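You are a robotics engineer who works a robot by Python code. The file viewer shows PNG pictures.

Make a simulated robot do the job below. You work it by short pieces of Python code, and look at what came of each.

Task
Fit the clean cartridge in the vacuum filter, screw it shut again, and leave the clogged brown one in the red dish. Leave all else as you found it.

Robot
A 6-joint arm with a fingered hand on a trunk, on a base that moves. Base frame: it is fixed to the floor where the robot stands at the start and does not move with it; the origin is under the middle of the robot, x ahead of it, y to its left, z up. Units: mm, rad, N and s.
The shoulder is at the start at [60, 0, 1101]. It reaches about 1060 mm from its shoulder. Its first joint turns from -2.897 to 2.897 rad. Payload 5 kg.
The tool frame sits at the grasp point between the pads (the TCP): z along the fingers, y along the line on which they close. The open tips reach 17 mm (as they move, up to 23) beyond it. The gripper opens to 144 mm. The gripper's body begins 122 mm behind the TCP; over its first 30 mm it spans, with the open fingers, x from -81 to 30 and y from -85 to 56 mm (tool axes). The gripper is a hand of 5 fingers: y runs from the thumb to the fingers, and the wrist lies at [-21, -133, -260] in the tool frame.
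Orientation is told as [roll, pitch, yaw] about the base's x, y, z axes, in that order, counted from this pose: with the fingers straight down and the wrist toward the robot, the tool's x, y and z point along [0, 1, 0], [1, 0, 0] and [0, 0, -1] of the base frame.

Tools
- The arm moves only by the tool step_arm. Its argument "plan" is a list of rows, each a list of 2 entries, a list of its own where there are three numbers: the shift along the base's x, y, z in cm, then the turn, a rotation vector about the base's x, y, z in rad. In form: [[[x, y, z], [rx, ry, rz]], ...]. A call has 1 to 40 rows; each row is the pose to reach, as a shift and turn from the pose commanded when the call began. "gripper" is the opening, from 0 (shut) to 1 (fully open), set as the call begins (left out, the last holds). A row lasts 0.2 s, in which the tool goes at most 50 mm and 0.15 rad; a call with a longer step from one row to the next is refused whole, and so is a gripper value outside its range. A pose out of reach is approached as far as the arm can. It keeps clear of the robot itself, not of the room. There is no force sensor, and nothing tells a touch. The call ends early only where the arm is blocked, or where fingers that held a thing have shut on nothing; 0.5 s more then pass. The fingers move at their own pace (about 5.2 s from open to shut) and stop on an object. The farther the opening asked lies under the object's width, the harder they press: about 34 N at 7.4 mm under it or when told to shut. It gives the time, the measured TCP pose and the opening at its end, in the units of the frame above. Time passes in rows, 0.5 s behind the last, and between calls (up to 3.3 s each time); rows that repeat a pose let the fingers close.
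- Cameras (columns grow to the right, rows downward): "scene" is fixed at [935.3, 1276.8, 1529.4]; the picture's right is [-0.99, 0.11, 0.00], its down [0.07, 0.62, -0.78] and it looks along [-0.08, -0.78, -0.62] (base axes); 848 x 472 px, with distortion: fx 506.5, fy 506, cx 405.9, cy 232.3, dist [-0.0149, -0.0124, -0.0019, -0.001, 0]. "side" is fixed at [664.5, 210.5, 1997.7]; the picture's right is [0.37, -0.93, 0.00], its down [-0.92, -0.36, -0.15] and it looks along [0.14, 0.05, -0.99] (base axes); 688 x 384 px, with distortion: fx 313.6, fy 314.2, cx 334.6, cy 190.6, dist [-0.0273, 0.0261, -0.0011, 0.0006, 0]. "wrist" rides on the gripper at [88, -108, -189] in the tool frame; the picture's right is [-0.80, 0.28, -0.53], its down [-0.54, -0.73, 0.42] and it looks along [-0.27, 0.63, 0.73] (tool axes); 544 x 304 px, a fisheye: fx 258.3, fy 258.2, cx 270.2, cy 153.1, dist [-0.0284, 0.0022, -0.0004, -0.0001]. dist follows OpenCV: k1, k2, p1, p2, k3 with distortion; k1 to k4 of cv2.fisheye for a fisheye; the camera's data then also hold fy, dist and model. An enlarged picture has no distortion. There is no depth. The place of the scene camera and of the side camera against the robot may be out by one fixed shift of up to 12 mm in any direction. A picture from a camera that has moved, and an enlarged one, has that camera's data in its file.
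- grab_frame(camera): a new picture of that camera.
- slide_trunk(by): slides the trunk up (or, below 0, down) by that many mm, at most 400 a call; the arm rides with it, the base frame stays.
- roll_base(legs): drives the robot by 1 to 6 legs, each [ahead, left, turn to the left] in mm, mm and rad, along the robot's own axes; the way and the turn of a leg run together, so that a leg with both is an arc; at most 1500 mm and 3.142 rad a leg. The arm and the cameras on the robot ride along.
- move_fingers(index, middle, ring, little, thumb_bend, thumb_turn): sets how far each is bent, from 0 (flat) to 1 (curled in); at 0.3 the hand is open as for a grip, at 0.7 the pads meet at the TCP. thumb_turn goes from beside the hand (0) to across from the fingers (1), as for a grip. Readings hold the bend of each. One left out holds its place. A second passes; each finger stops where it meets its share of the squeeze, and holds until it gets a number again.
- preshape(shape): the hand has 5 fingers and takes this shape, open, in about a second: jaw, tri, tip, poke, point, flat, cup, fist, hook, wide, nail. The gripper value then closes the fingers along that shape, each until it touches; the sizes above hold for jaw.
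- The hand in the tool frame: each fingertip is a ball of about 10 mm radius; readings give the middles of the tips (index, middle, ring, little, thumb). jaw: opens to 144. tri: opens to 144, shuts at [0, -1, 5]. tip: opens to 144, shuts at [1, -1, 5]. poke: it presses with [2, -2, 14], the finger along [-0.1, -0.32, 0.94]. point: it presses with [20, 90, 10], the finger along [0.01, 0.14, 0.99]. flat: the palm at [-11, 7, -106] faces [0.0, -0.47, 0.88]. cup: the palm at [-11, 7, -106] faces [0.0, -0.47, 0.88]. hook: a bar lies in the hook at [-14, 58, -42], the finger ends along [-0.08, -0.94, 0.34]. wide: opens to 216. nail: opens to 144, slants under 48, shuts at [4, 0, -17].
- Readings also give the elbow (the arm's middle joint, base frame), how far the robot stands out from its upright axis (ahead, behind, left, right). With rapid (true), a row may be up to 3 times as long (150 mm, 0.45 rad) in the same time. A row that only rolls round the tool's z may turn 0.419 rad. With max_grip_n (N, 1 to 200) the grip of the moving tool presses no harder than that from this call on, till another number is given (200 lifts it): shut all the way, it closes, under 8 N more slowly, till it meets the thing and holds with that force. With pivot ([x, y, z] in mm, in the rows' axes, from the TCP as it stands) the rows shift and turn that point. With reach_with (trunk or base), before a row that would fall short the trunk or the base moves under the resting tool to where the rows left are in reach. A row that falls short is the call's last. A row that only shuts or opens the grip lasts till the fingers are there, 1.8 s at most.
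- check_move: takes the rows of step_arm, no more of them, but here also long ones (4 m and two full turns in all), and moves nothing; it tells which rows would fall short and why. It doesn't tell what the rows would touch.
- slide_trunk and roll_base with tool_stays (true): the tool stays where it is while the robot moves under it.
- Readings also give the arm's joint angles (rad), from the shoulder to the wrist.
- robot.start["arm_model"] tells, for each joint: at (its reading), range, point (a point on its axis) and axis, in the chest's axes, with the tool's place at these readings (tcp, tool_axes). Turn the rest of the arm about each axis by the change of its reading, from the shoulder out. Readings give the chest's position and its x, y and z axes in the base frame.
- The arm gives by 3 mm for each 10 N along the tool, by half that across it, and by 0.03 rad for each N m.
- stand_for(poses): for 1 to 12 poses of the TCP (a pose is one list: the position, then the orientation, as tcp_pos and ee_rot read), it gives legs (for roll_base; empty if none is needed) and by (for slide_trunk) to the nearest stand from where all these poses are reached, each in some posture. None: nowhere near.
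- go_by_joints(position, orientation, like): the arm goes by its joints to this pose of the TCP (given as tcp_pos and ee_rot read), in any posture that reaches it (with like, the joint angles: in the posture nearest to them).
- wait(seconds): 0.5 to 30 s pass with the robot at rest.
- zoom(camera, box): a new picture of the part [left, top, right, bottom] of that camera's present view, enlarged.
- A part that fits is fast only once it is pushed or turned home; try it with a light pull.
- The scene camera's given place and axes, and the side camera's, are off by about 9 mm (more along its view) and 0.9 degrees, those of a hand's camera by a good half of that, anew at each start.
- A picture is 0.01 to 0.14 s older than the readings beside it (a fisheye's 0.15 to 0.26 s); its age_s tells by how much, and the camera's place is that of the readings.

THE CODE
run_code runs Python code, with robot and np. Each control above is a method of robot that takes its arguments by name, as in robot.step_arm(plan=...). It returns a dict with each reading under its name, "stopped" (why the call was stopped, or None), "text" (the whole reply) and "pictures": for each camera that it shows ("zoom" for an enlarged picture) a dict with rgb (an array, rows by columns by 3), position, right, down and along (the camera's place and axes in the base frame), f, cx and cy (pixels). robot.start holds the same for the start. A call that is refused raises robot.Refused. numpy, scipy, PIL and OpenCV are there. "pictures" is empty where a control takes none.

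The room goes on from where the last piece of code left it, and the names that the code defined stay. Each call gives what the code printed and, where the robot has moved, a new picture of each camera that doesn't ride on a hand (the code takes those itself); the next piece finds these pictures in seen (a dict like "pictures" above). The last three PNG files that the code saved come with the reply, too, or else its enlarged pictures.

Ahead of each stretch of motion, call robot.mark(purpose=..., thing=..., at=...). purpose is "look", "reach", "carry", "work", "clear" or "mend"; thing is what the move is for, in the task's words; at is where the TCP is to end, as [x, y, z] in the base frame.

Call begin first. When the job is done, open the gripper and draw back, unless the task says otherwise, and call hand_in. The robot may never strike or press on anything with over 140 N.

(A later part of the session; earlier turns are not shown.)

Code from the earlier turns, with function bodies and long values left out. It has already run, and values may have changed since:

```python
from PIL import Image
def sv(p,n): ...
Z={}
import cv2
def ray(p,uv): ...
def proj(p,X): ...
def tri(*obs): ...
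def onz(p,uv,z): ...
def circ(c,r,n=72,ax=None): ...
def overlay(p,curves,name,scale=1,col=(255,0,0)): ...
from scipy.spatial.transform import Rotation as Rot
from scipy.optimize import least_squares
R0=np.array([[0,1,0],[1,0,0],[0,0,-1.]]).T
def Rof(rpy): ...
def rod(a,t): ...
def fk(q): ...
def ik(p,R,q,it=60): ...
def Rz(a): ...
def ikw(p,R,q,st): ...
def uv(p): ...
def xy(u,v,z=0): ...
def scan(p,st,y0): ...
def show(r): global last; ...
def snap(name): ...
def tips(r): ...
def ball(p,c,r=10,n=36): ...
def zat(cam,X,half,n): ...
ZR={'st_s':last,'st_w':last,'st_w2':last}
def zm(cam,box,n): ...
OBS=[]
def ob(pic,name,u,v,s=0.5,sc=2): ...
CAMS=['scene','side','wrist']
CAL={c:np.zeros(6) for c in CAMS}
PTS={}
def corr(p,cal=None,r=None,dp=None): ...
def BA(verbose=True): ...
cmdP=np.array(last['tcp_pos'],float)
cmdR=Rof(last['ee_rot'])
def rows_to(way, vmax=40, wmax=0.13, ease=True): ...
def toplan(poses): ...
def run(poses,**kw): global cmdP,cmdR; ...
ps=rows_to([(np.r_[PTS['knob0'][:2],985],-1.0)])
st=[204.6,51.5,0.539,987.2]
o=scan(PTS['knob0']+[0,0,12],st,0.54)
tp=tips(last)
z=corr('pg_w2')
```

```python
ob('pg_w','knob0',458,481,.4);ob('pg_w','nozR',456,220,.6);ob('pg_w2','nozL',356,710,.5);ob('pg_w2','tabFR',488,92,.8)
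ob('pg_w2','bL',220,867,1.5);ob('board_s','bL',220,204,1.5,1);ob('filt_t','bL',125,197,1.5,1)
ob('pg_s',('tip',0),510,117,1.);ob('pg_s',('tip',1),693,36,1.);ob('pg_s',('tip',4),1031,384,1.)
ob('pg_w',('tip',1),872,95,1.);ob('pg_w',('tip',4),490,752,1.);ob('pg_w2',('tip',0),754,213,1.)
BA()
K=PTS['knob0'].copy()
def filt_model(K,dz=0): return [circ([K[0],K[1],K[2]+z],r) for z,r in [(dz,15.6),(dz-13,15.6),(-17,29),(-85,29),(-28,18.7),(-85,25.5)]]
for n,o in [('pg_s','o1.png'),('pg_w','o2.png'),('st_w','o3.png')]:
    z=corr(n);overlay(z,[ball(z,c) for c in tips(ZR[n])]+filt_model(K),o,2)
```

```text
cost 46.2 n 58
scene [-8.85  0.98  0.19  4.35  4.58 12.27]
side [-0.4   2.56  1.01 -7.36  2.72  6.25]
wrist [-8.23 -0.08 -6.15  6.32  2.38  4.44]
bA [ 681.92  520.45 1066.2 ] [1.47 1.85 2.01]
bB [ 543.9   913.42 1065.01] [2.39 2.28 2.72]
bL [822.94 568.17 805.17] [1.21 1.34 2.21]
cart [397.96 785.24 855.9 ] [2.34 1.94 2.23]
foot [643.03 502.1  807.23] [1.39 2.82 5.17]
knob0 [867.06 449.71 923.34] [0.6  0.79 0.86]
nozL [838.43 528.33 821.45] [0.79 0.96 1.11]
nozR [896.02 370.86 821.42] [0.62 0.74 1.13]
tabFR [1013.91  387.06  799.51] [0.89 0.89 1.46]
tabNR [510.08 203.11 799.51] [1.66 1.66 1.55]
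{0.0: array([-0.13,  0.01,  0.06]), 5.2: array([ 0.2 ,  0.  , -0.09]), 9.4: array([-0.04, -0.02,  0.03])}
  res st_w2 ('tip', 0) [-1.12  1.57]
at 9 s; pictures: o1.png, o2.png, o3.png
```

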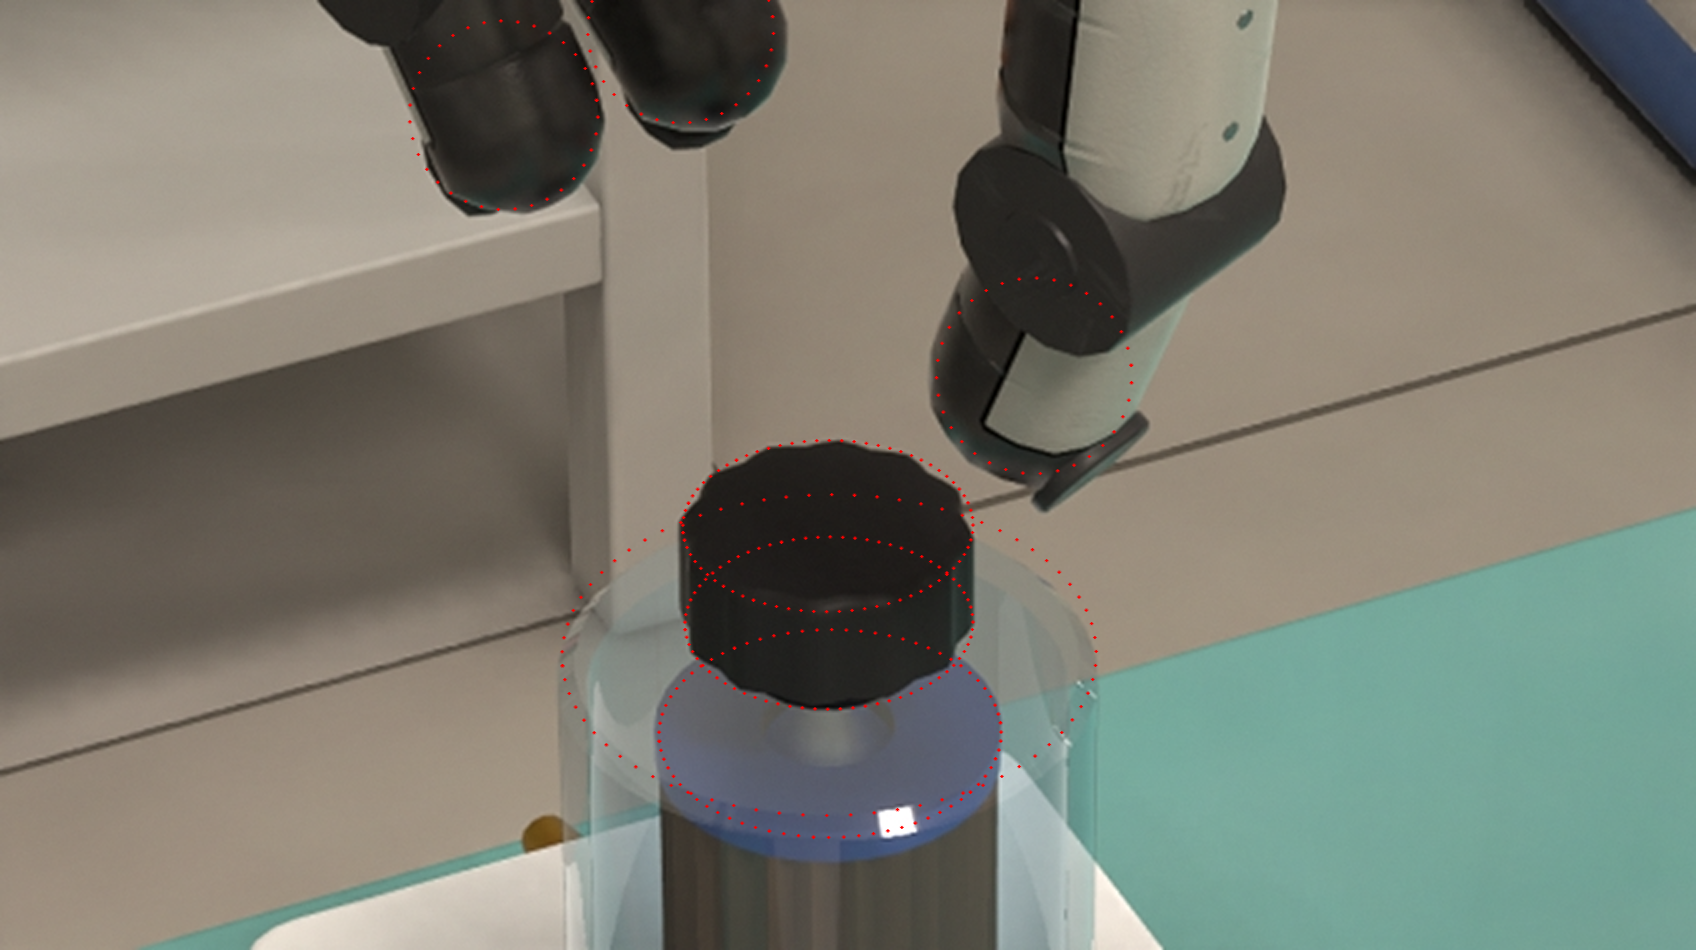

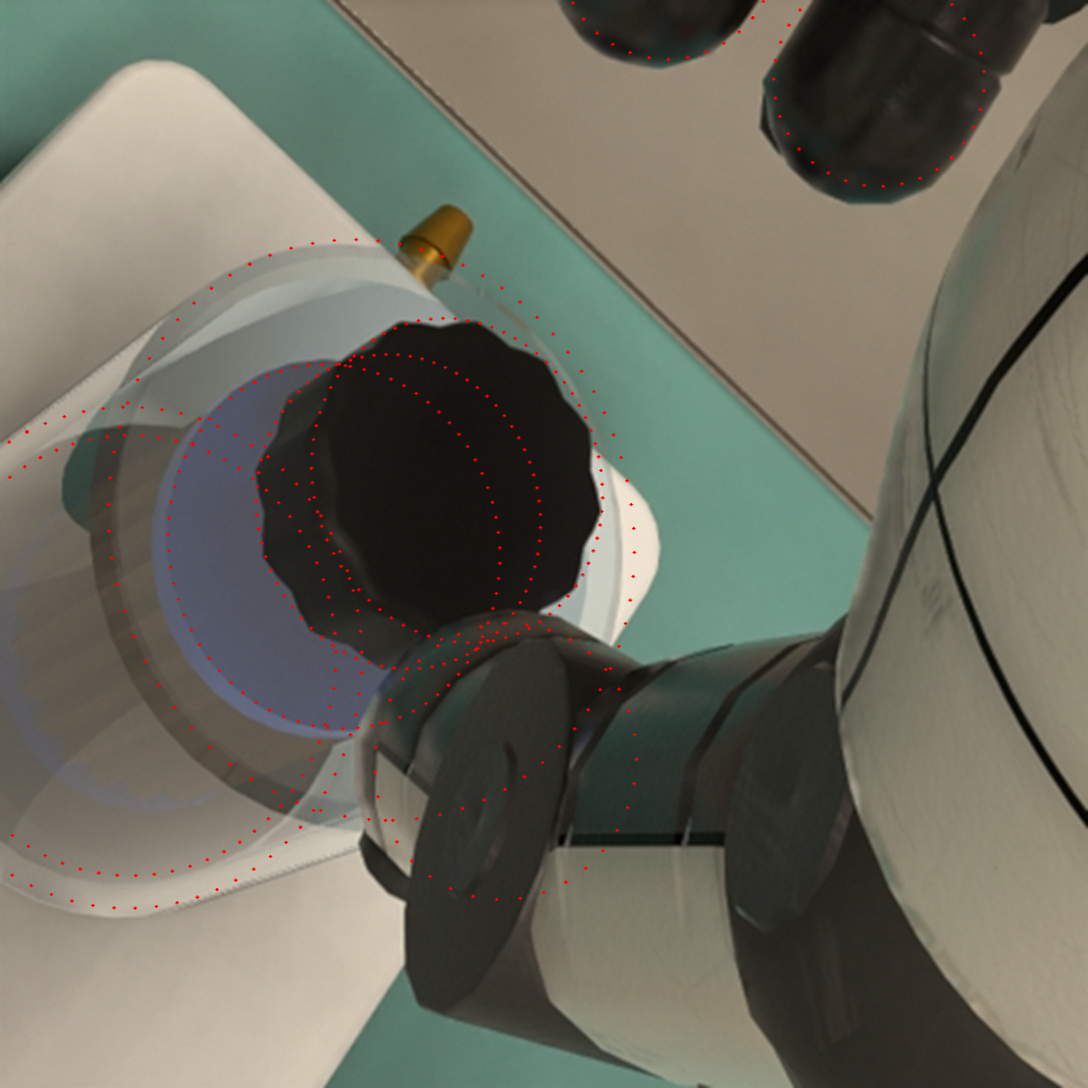

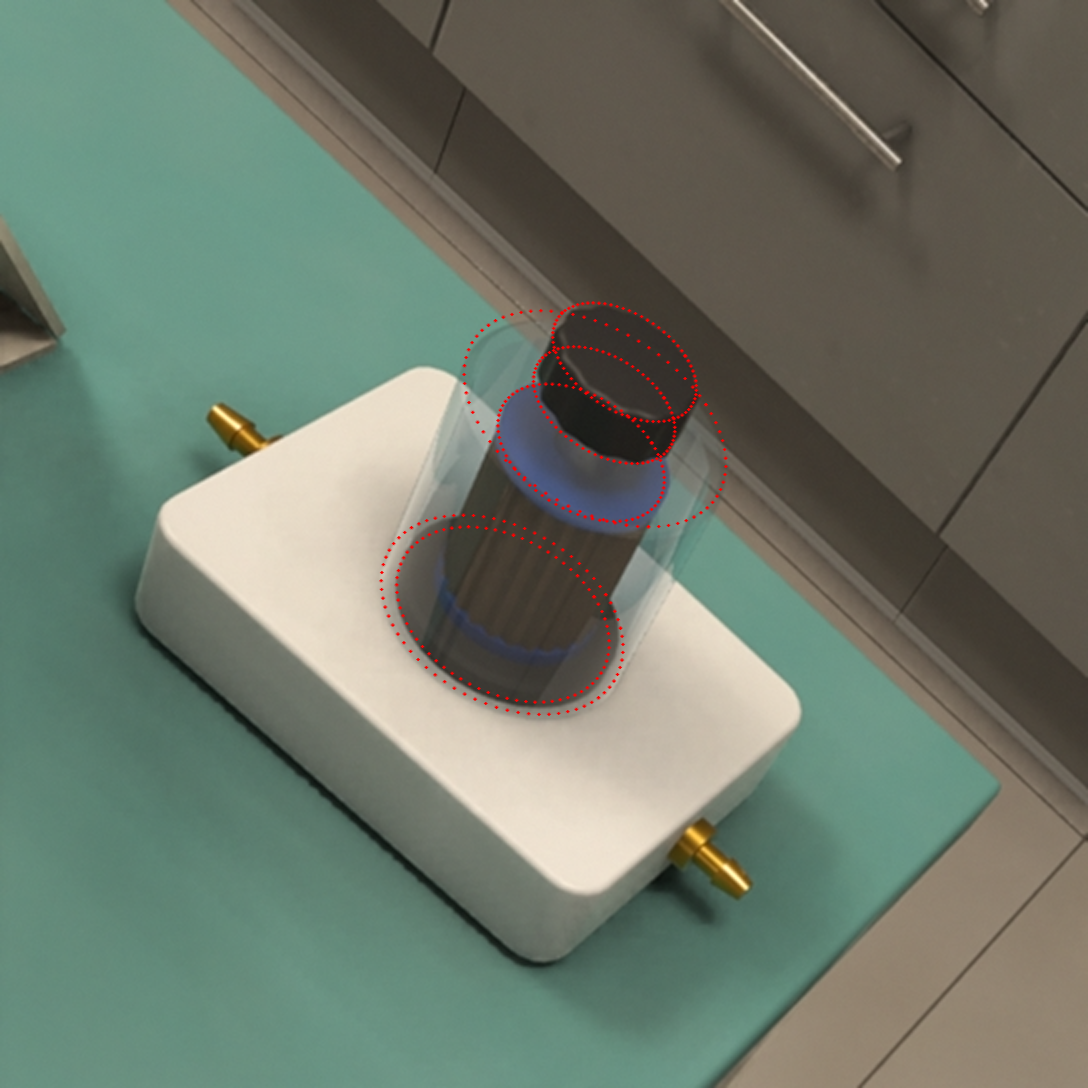

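```python
off=np.array([1.8,0.7,0.2])   # reading minus commanded
cmdP=cmdP+off
run(rows_to([(np.array([K[0],K[1],923.2]),-0.97)],vmax=14),gripper=0.29)
def look(tag,X=None,model=None,hs=40,hw=60):
    X=np.array(last['tcp_pos'])-[0,0,10] if X is None else X
    for cam,h,o in [('scene',hs,'o1.png'),('wrist',hw,'o2.png')]:
        n=tag+'_'+cam[0];zat(cam,X,h,n);z=corr(n)
        overlay(z,[ball(z,c) for c in tips(last)[[0,1,4]]]+(model or []),o,2 if cam=='scene' else 1.5)
look('g1',model=filt_model(K)[:2])
```

```text
{'stopped': None, 'time': 10.9, 'tcp_pos': [864.6, 446.8, 923.3], 'ee_rot': [0.0, -0.004, -0.967], 'gripper_width': 42.4, 'bend': [0.59, 0.58, 0.95, 0.96, 0.58, 1.0], 'fingertips': [[11.9, 31.3, 5.5], [-12.3, 31.2, 6.0], [-34.9, -10.5, -79.0], [-51.8, -12.1, -88.1], [0.5, -33.2, 4.1]], 'joint angles': [-0.192, 0.799, 0.0, 0.92, -1.23, 1.852, 1.176], 'robot x, y, heading': [200.8, 49.7, 0.539], 'chest position': [204.8, 52.8, 987.5]}
cmd [867.06 449.71 923.2 ]
at 11 s; pictures: scene, side, o1.png, o2.png
```

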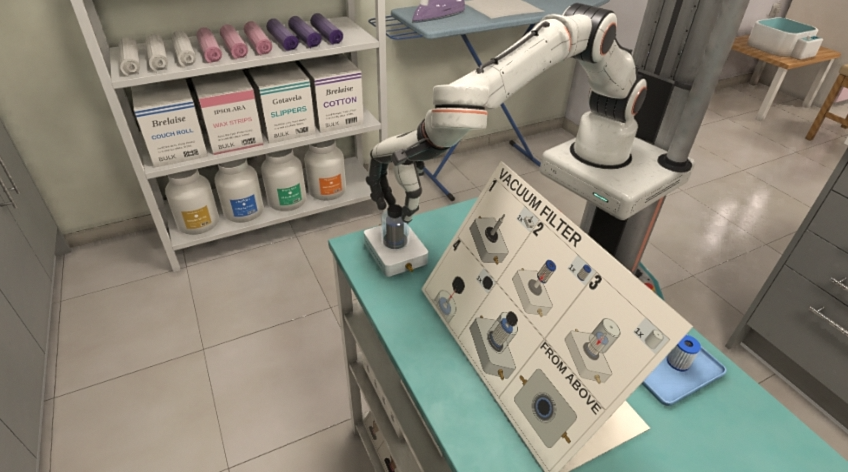

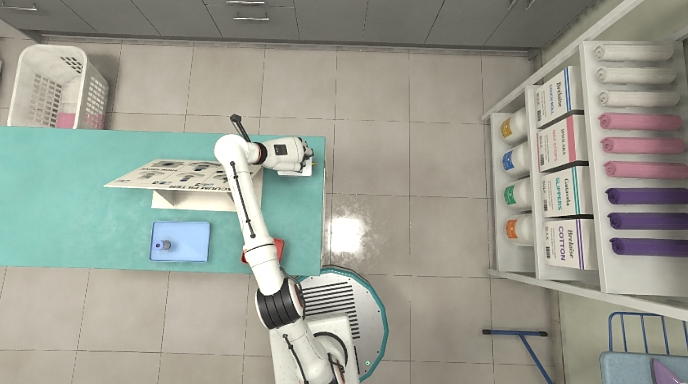

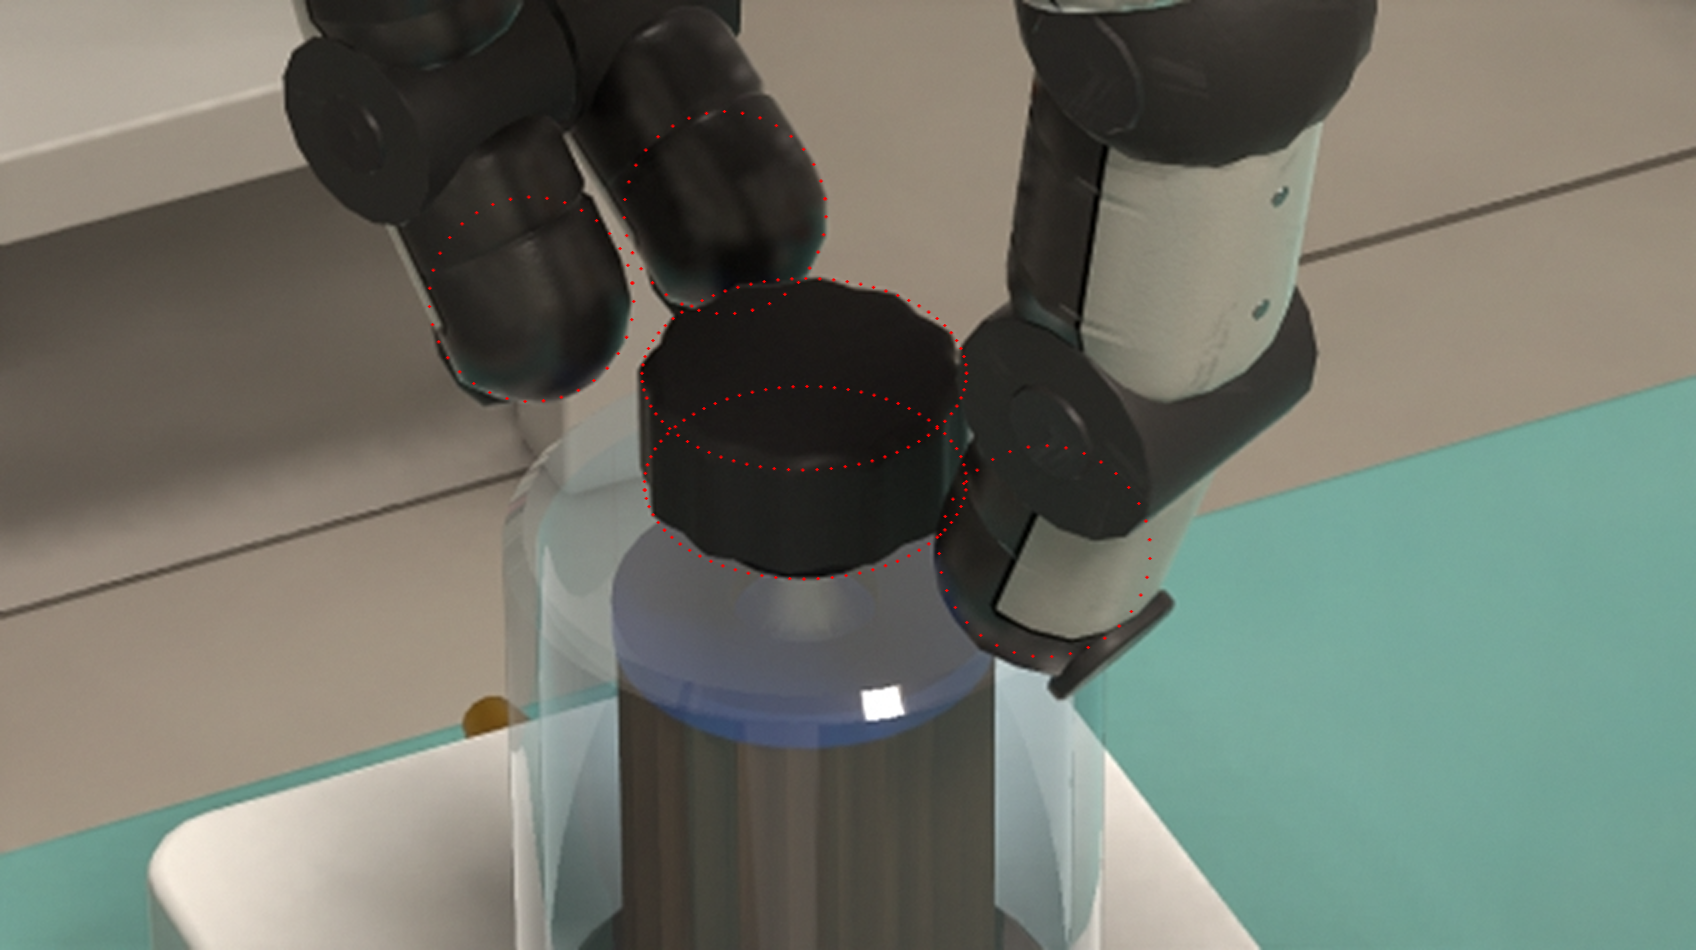

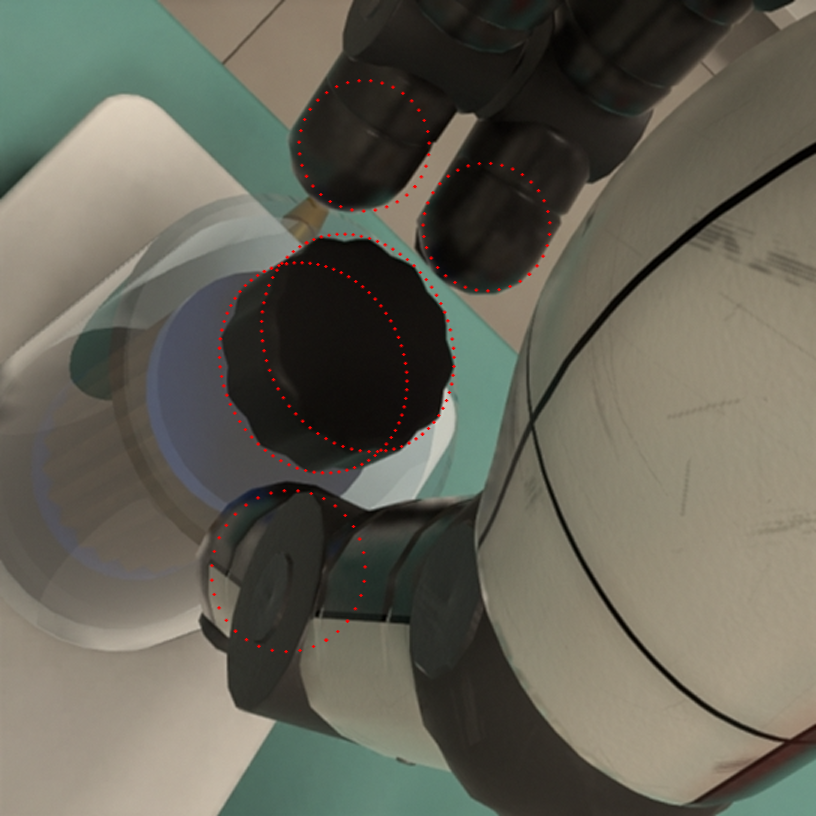

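```python
w=robot.grab_frame(camera='wrist');print(w['text']);print(w['pictures']['wrist']['position'],Z['g1_w']['position'],Z['pg_w']['position'])
for n in ['st_w','pg_w','g1_w']:
    r=ZR[n];print(n,Rof(r['ee_rot']).T@(Z[n]['position']-r['tcp_pos']))
    q=np.array(r['joint angles']);p,R,_,_=fk(q);A=np.array(r['chest axes']).T;print('  fk',A@p+r['chest position'],r['tcp_pos'],r['chest axes'])
print(last['text'])
```

```text
taken
[ 876.5  588.8 1109.8] [ 876.5  588.8 1109.8] [ 880.3  591.1 1153.4]
st_w [  88.7  -106.35 -187.39]
  fk [ 710.41  181.79 1048.89] [709.3, 182.0, 1048.5] [[0.8578, 0.514, -0.0003], [-0.514, 0.8578, -0.0001], [0.0002, 0.0003, 1.0]]
pg_w [  88.8  -108.81 -185.64]
  fk [869.05 449.3  967.65] [869.4, 450.5, 968.2] [[0.8578, 0.514, -0.0017], [-0.514, 0.8578, -0.0007], [0.0011, 0.0015, 1.0]]
g1_w [  90.42 -109.39 -186.94]
  fk [864.85 447.73 923.75] [864.6, 446.8, 923.3] [[0.8578, 0.514, -0.0017], [-0.514, 0.8578, -0.0007], [0.0011, 0.0014, 1.0]]
time: 10.9
tcp_pos: [864.6, 446.8, 923.3]
ee_rot: [0.0, -0.004, -0.967]
gripper_width: 42.4
shape: tri
bend: [0.59, 0.58, 0.95, 0.96, 0.58, 1.0]
fingertips: [[11.9, 31.3, 5.5], [-12.3, 31.2, 6.0], [-34.9, -10.5, -79.0], [-51.8, -12.1, -88.1], [0.5, -33.2, 4.1]]
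joint angles: [-0.192, 0.799, 0.0, 0.92, -1.23, 1.852, 1.176]
elbow: [463.6, 271.1, 1207.2]
joints allow a turn about the tool's z of: [0.175, -2.967]
trunk travel left (down, up): [-395.0, 195.0]
robot x, y, heading: [200.8, 49.7, 0.539]
stands out: [868.0, 319.0, 319.0, 319.0]
chest position: [204.8, 52.8, 987.5]
chest axes: [[0.8578, 0.514, -0.0017], [-0.514, 0.8578, -0.0007], [0.0011, 0.0014, 1.0]]
at 11 s; pictures: none, as the robot has not moved
```

```python
CAMT=np.array([89.0,-108.1,-186.6])
def est(r=None):
    r=r or last
    wp=robot.grab_frame(camera='wrist')['pictures']['wrist']
    a=np.array(r['tcp_pos']);b=np.array(r['chest axes']).T@fk(np.array(r['joint angles']))[0]+r['chest position'];c=wp['position']-Rof(r['ee_rot'])@CAMT
    print('tcp',a,'fk',b,'cam',c,'mean',(a+b+c)/3);return (a+b+c)/3
cmdP=cmdP-np.array([1.6,0.8,0])
P=np.array([K[0],K[1],923.2])
run([(P,Rof([0,0,-0.97]))]*5,gripper=0.0,max_grip_n=34)
est();look('g2',model=filt_model(K)[:2])
```

```text
{'stopped': None, 'time': 12.4, 'tcp_pos': [867.6, 450.4, 923.3], 'ee_rot': [0.0, -0.004, -0.967], 'gripper_width': 22.1, 'bend': [0.64, 0.64, 0.97, 0.99, 0.63, 1.0], 'fingertips': [[11.2, 19.7, 6.4], [-13.2, 21.0, 5.1], [-34.6, -9.9, -84.2], [-50.9, -11.0, -92.6], [0.0, -22.3, 3.8]], 'joint angles': [-0.19, 0.81, 0.0, 0.902, -1.234, 1.859, 1.168], 'robot x, y, heading': [200.8, 49.6, 0.539], 'chest position': [204.9, 52.9, 987.5]}
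cmd [867.06 449.71 923.2 ]
tcp [867.6 450.4 923.3] fk [867.72 448.34 923.55] cam [866.84 448.57 924.13] mean [867.39 449.1  923.66]
at 12 s; pictures: scene, side, o1.png, o2.png
```

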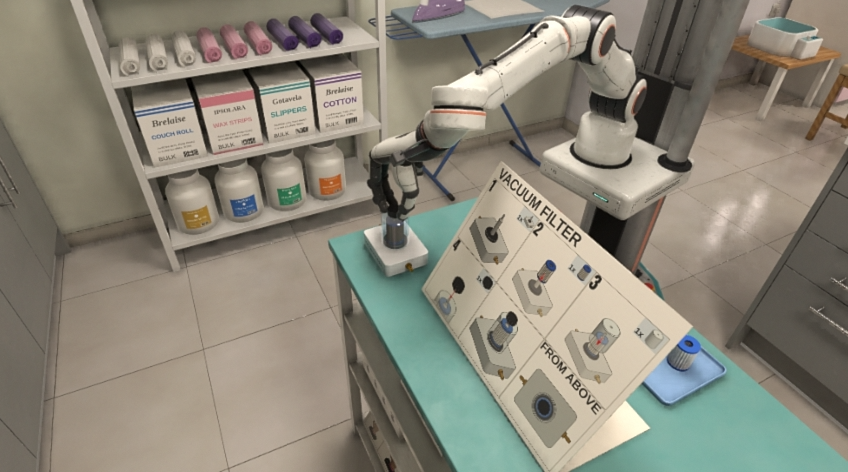

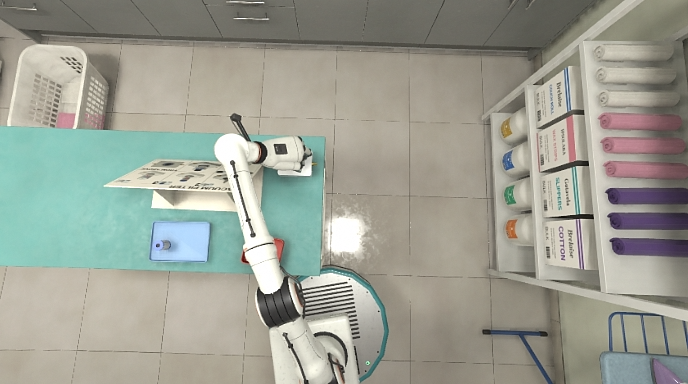

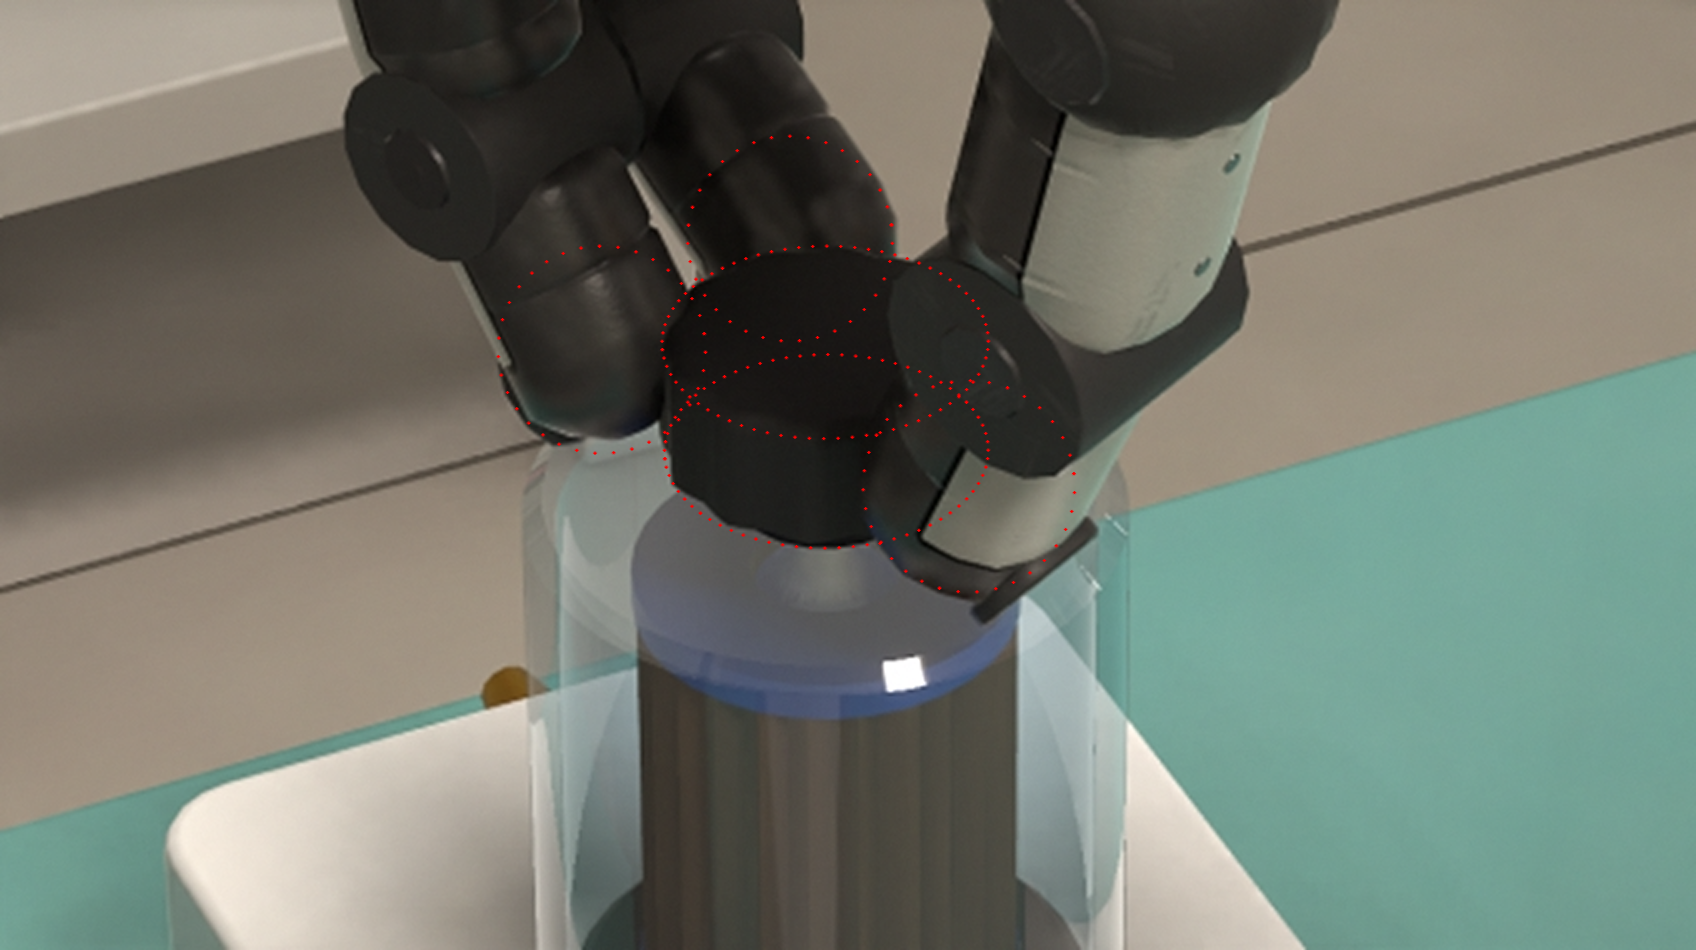

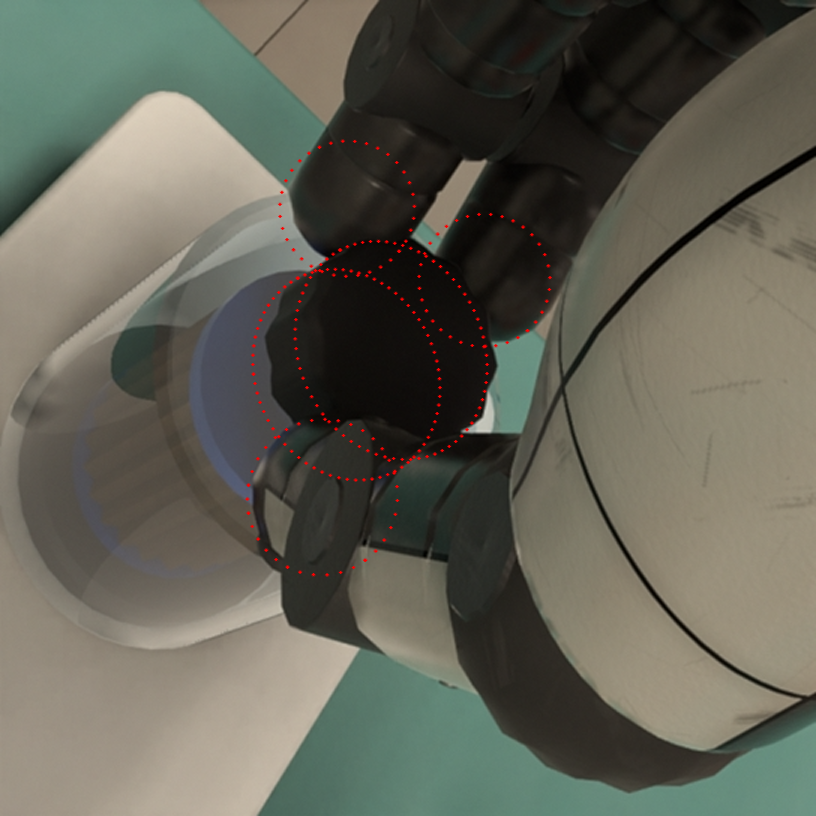

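```python
robot.mark(purpose='work',thing='knob of the vacuum filter (unscrew)',at=[867,450,924])
run(rows_to([(P+[0,0,0.2],-0.30)],wmax=0.12))
est();look('t1',X=K-[0,0,15],model=filt_model(K),hs=50)
```

```text
{'stopped': None, 'time': 14.2, 'tcp_pos': [867.3, 449.1, 923.5], 'ee_rot': [-0.003, 0.004, -0.3], 'gripper_width': 21.0, 'bend': [0.65, 0.65, 1.0, 1.0, 0.63, 1.0], 'fingertips': [[12.2, 21.1, 4.6], [-13.8, 19.5, 4.9], [-34.6, -6.3, -93.8], [-53.6, -8.0, -100.0], [0.0, -22.3, 3.8]], 'joint angles': [-0.138, 0.527, 0.0, 1.356, -0.958, 1.14, 0.962], 'robot x, y, heading': [200.7, 49.7, 0.539], 'chest position': [204.6, 52.3, 987.4]}
cmd [867.06 449.71 923.4 ]
tcp [867.3 449.1 923.5] fk [866.93 448.47 923.66] cam [866.39 448.22 924.14] mean [866.87 448.6  923.77]
at 14 s; pictures: scene, side, o1.png, o2.png
```

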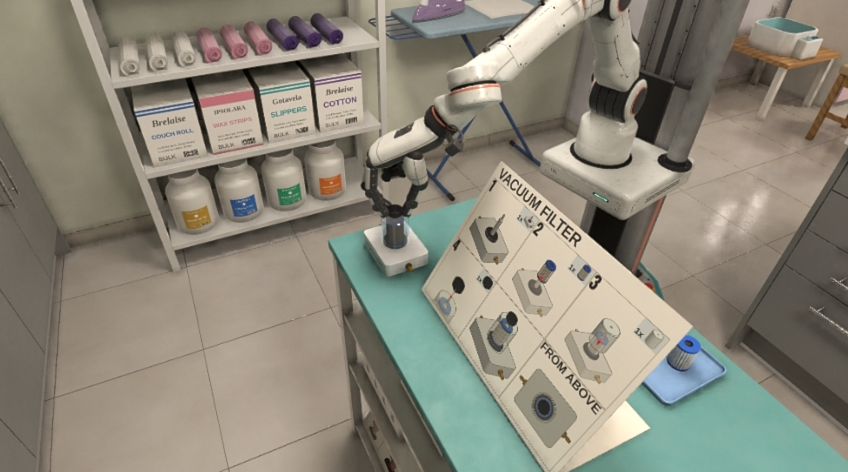

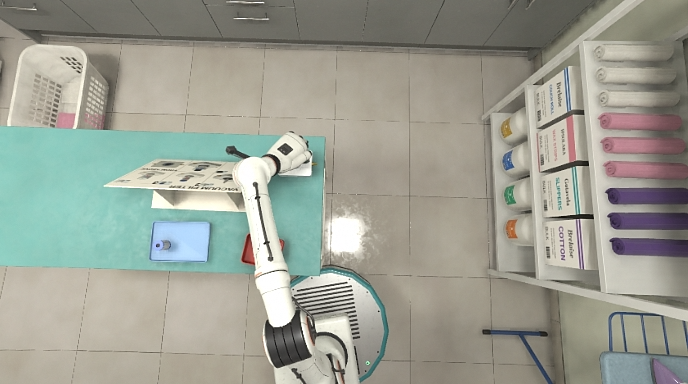

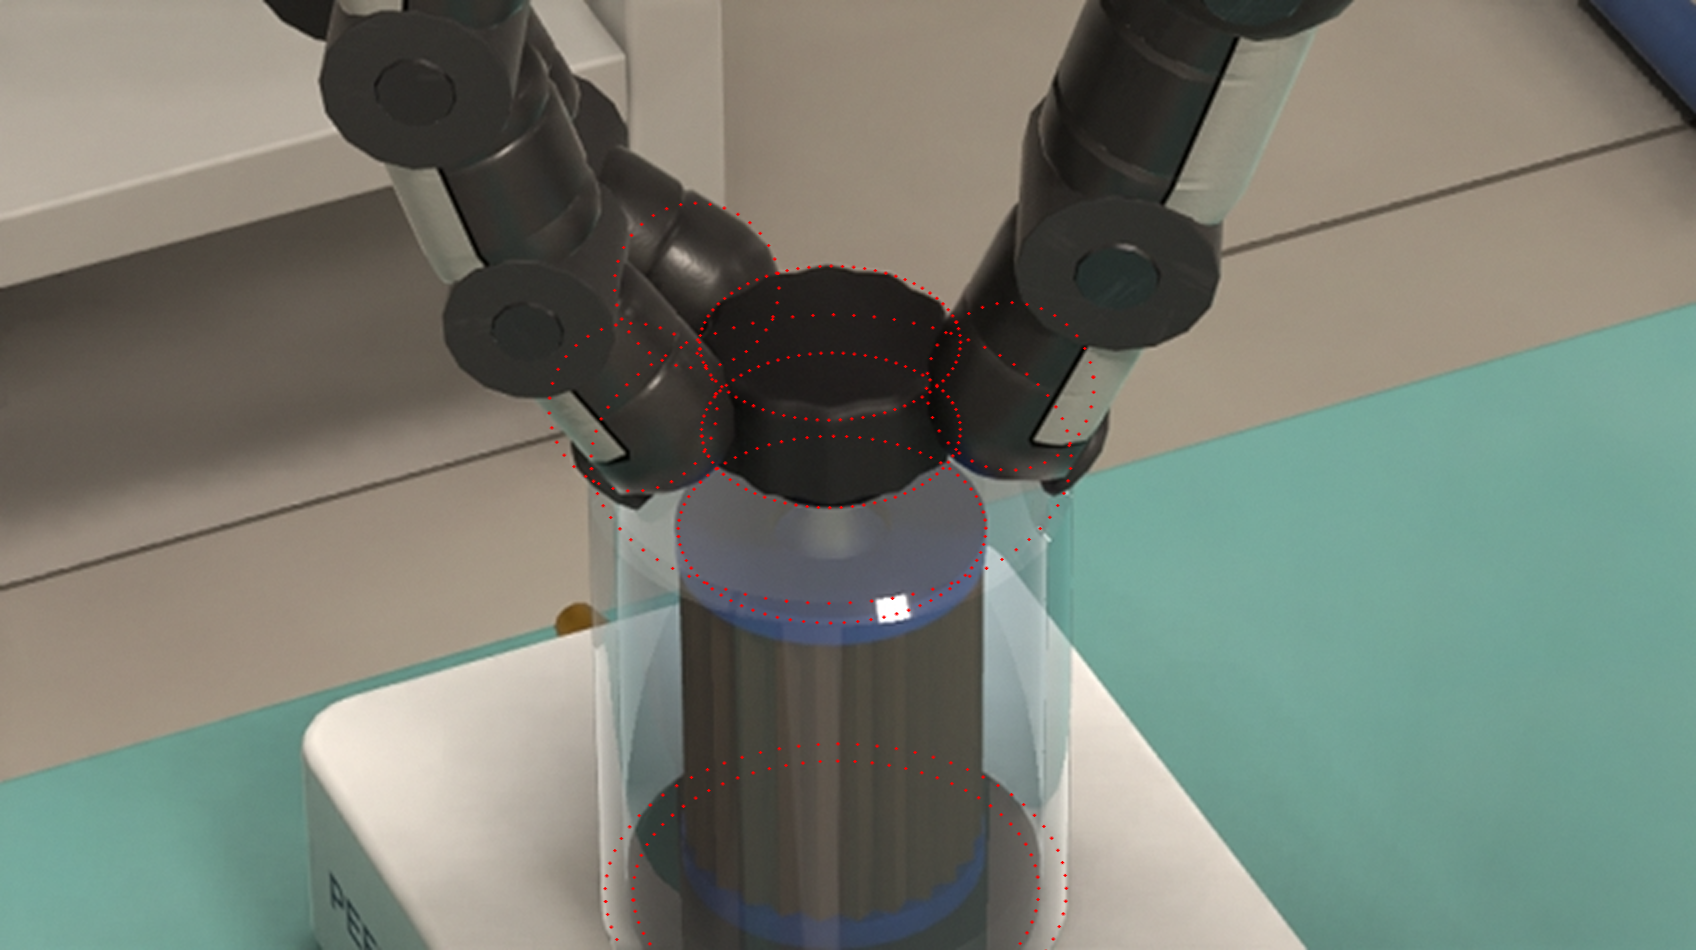

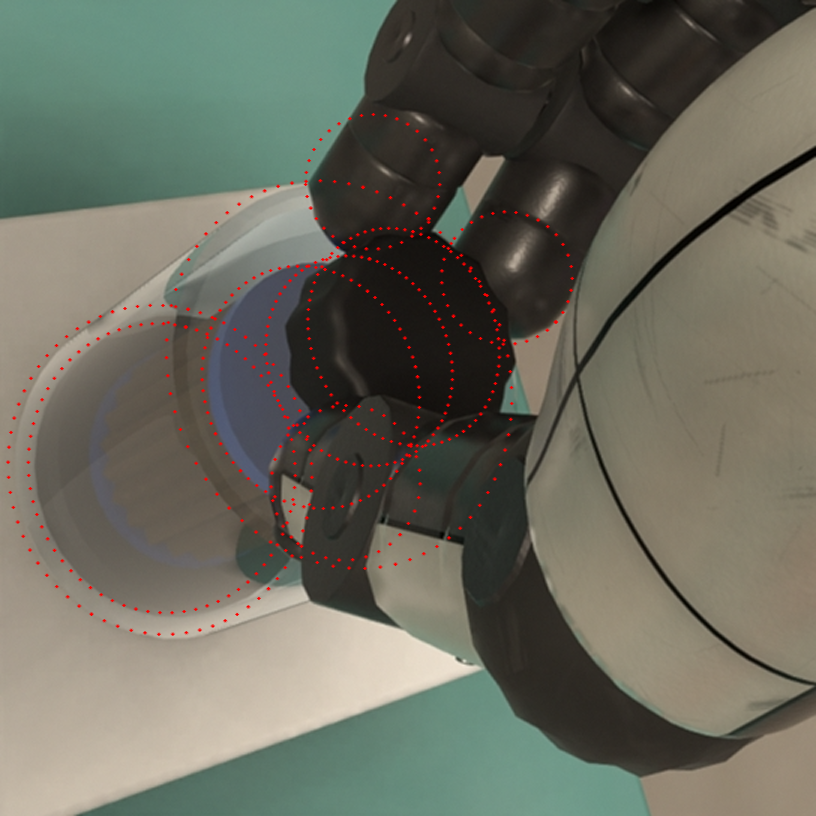

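```python
run(rows_to([(P+[0,0,1.2],1.72)],wmax=0.14))
est();look('t2',X=K-[0,0,15],model=filt_model(K),hs=35)
z=zm('scene',[345,190,455,290],'chk');Image.fromarray(np.vstack([z['rgb'],np.abs(z['rgb'].astype(int)-Z['filt_s']['rgb']).clip(0,85).astype(np.uint8)*3])).save('o3.png')
```

```text
{'stopped': None, 'time': 17.6, 'tcp_pos': [869.4, 448.6, 924.3], 'ee_rot': [-0.005, 0.002, 1.718], 'gripper_width': 19.6, 'bend': [0.65, 0.65, 1.0, 1.0, 0.63, 1.0], 'fingertips': [[12.3, 19.0, 6.2], [-11.9, 18.7, 5.4], [-34.6, -6.3, -93.8], [-53.6, -8.0, -100.0], [0.6, -22.8, 3.4]], 'joint angles': [0.192, 0.798, 0.0, 0.92, 0.182, 1.583, -1.97], 'robot x, y, heading': [200.8, 49.6, 0.539], 'chest position': [205.7, 50.9, 987.1]}
cmd [867.06 449.71 924.4 ]
tcp [869.4 448.6 924.3] fk [868.53 446.19 923.52] cam [870.86 448.85 923.93] mean [869.6  447.88 923.92]
at 18 s; pictures: scene, side, o1.png, o2.png, o3.png
```

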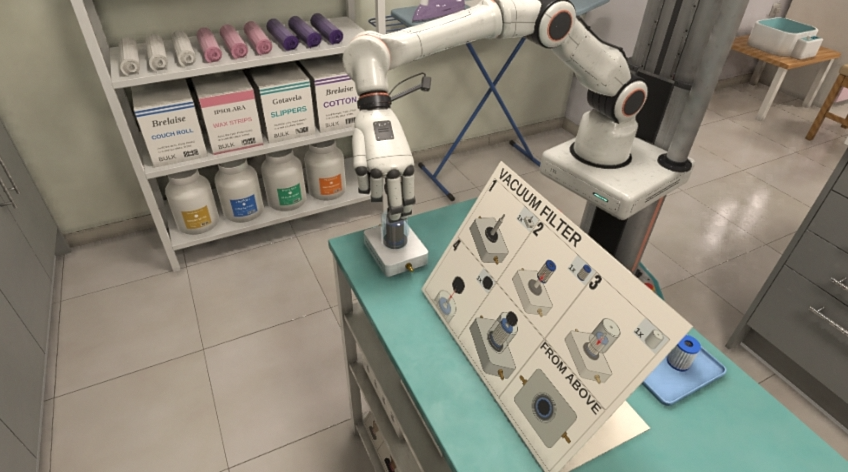

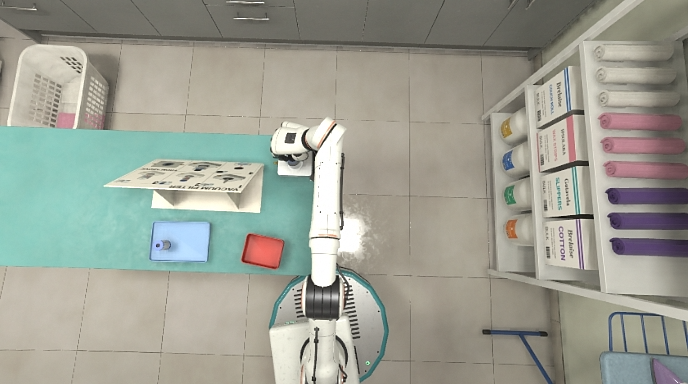

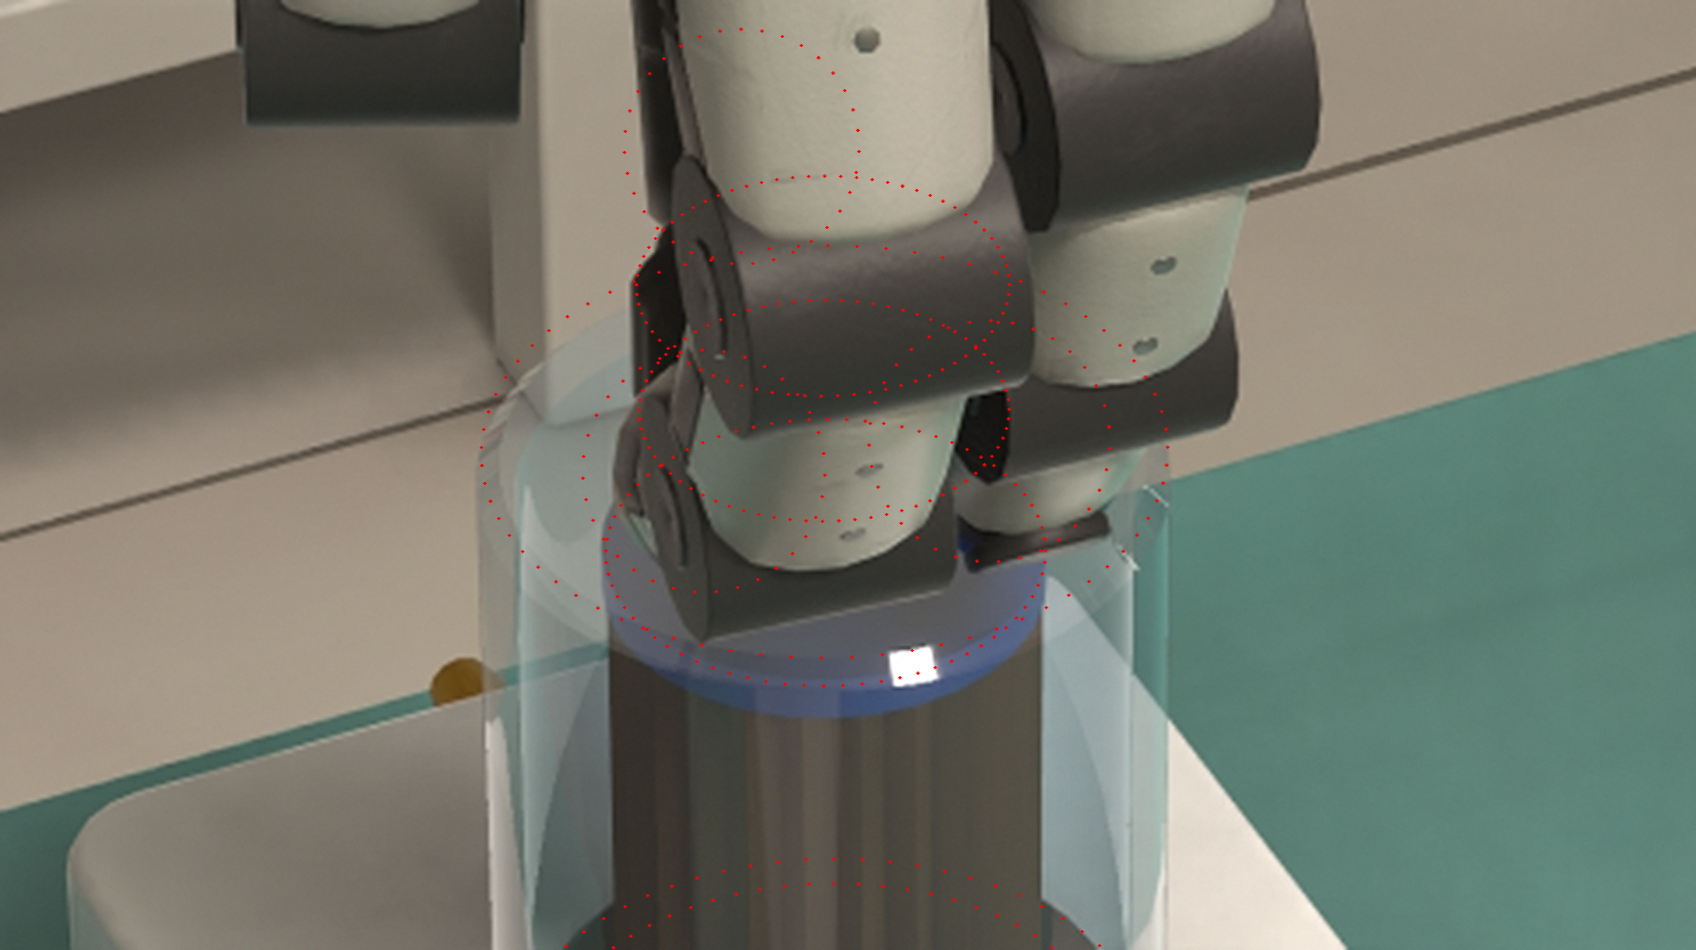

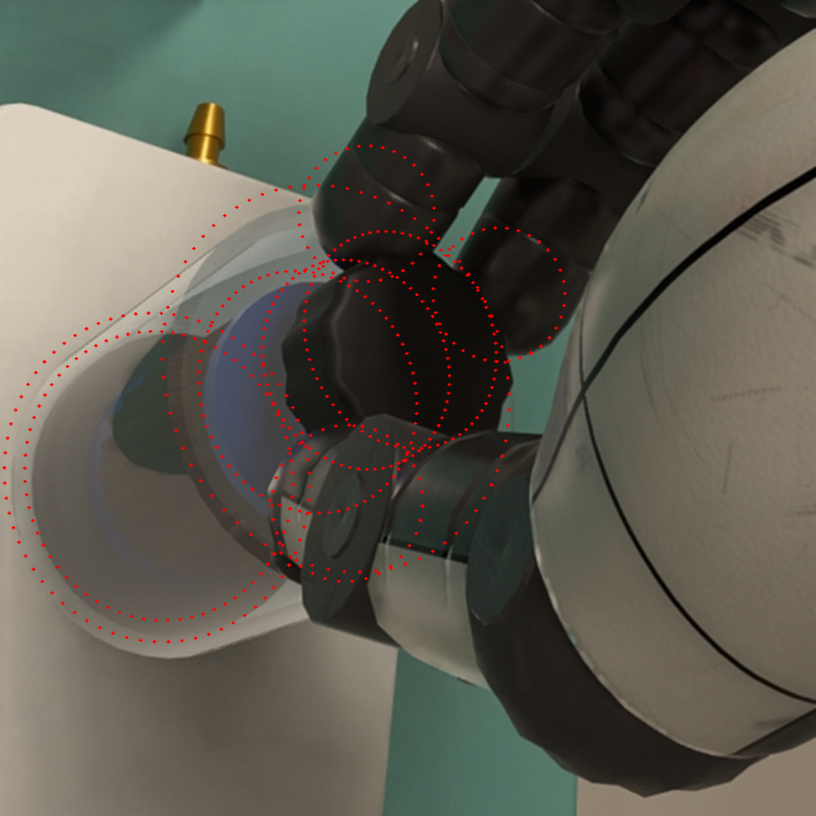

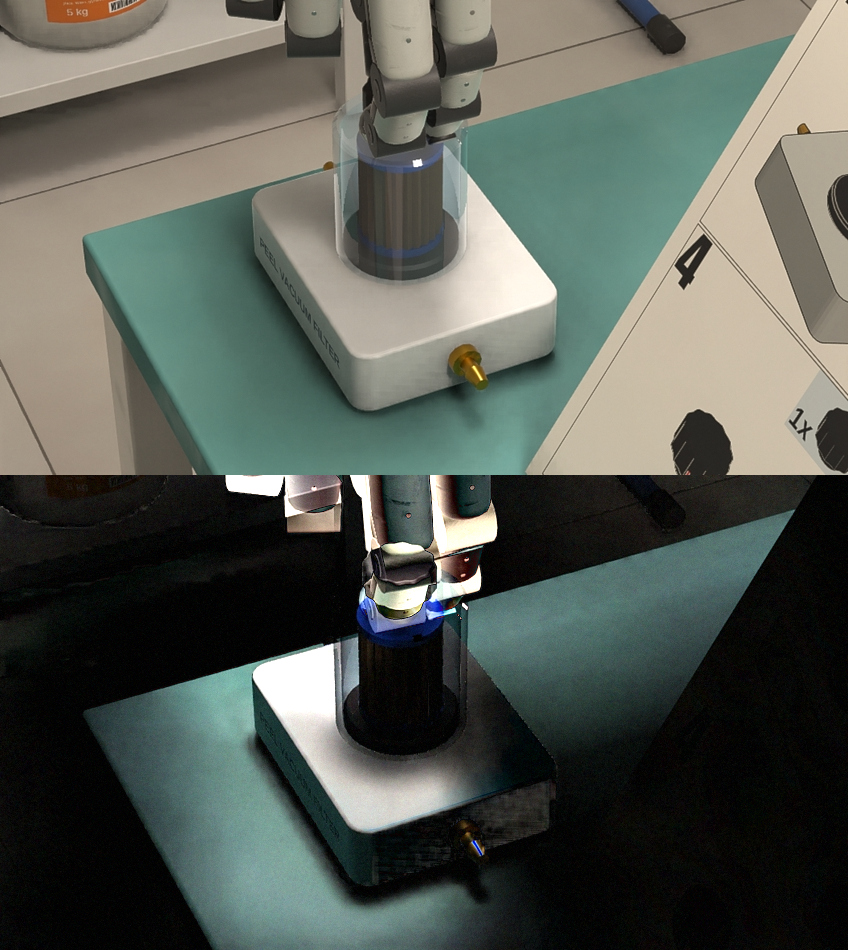

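```python
def hold(n=1): return [(cmdP.copy(),cmdR.copy())]*n
run(hold(1)+rows_to([(cmdP,-0.97)],wmax=0.2),gripper=0.27)
est();look('t3',X=K-[0,0,15],model=filt_model(K)[:2],hs=30)
z=zm('scene',[370,198,420,256],'k1');Image.fromarray(cv2.resize(np.hstack([Z['f2s']['rgb'][20:240,300:550],z['rgb'][20:240,300:550]]),None,fx=3,fy=3,interpolation=cv2.INTER_CUBIC)).save('o3.png')
```

```text
{'stopped': None, 'time': 22.1, 'tcp_pos': [867.4, 449.6, 923.7], 'ee_rot': [-0.001, 0.004, -0.973], 'gripper_width': 39.2, 'bend': [0.59, 0.59, 0.95, 0.96, 0.59, 1.0], 'fingertips': [[12.1, 28.9, 6.9], [-11.2, 29.3, 4.6], [-35.0, -10.0, -79.3], [-51.1, -12.0, -88.2], [0.2, -31.0, 3.4]], 'joint angles': [-0.188, 0.815, 0.0, 0.888, -1.232, 1.873, 1.159], 'robot x, y, heading': [200.8, 49.6, 0.539], 'chest position': [205.5, 52.3, 987.9]}
cmd [867.06 449.71 924.4 ]
tcp [867.4 449.6 923.7] fk [868.05 448.34 925.15] cam [868.5  449.67 923.96] mean [867.98 449.2  924.27]
at 22 s; pictures: scene, side, o1.png, o2.png, o3.png
```

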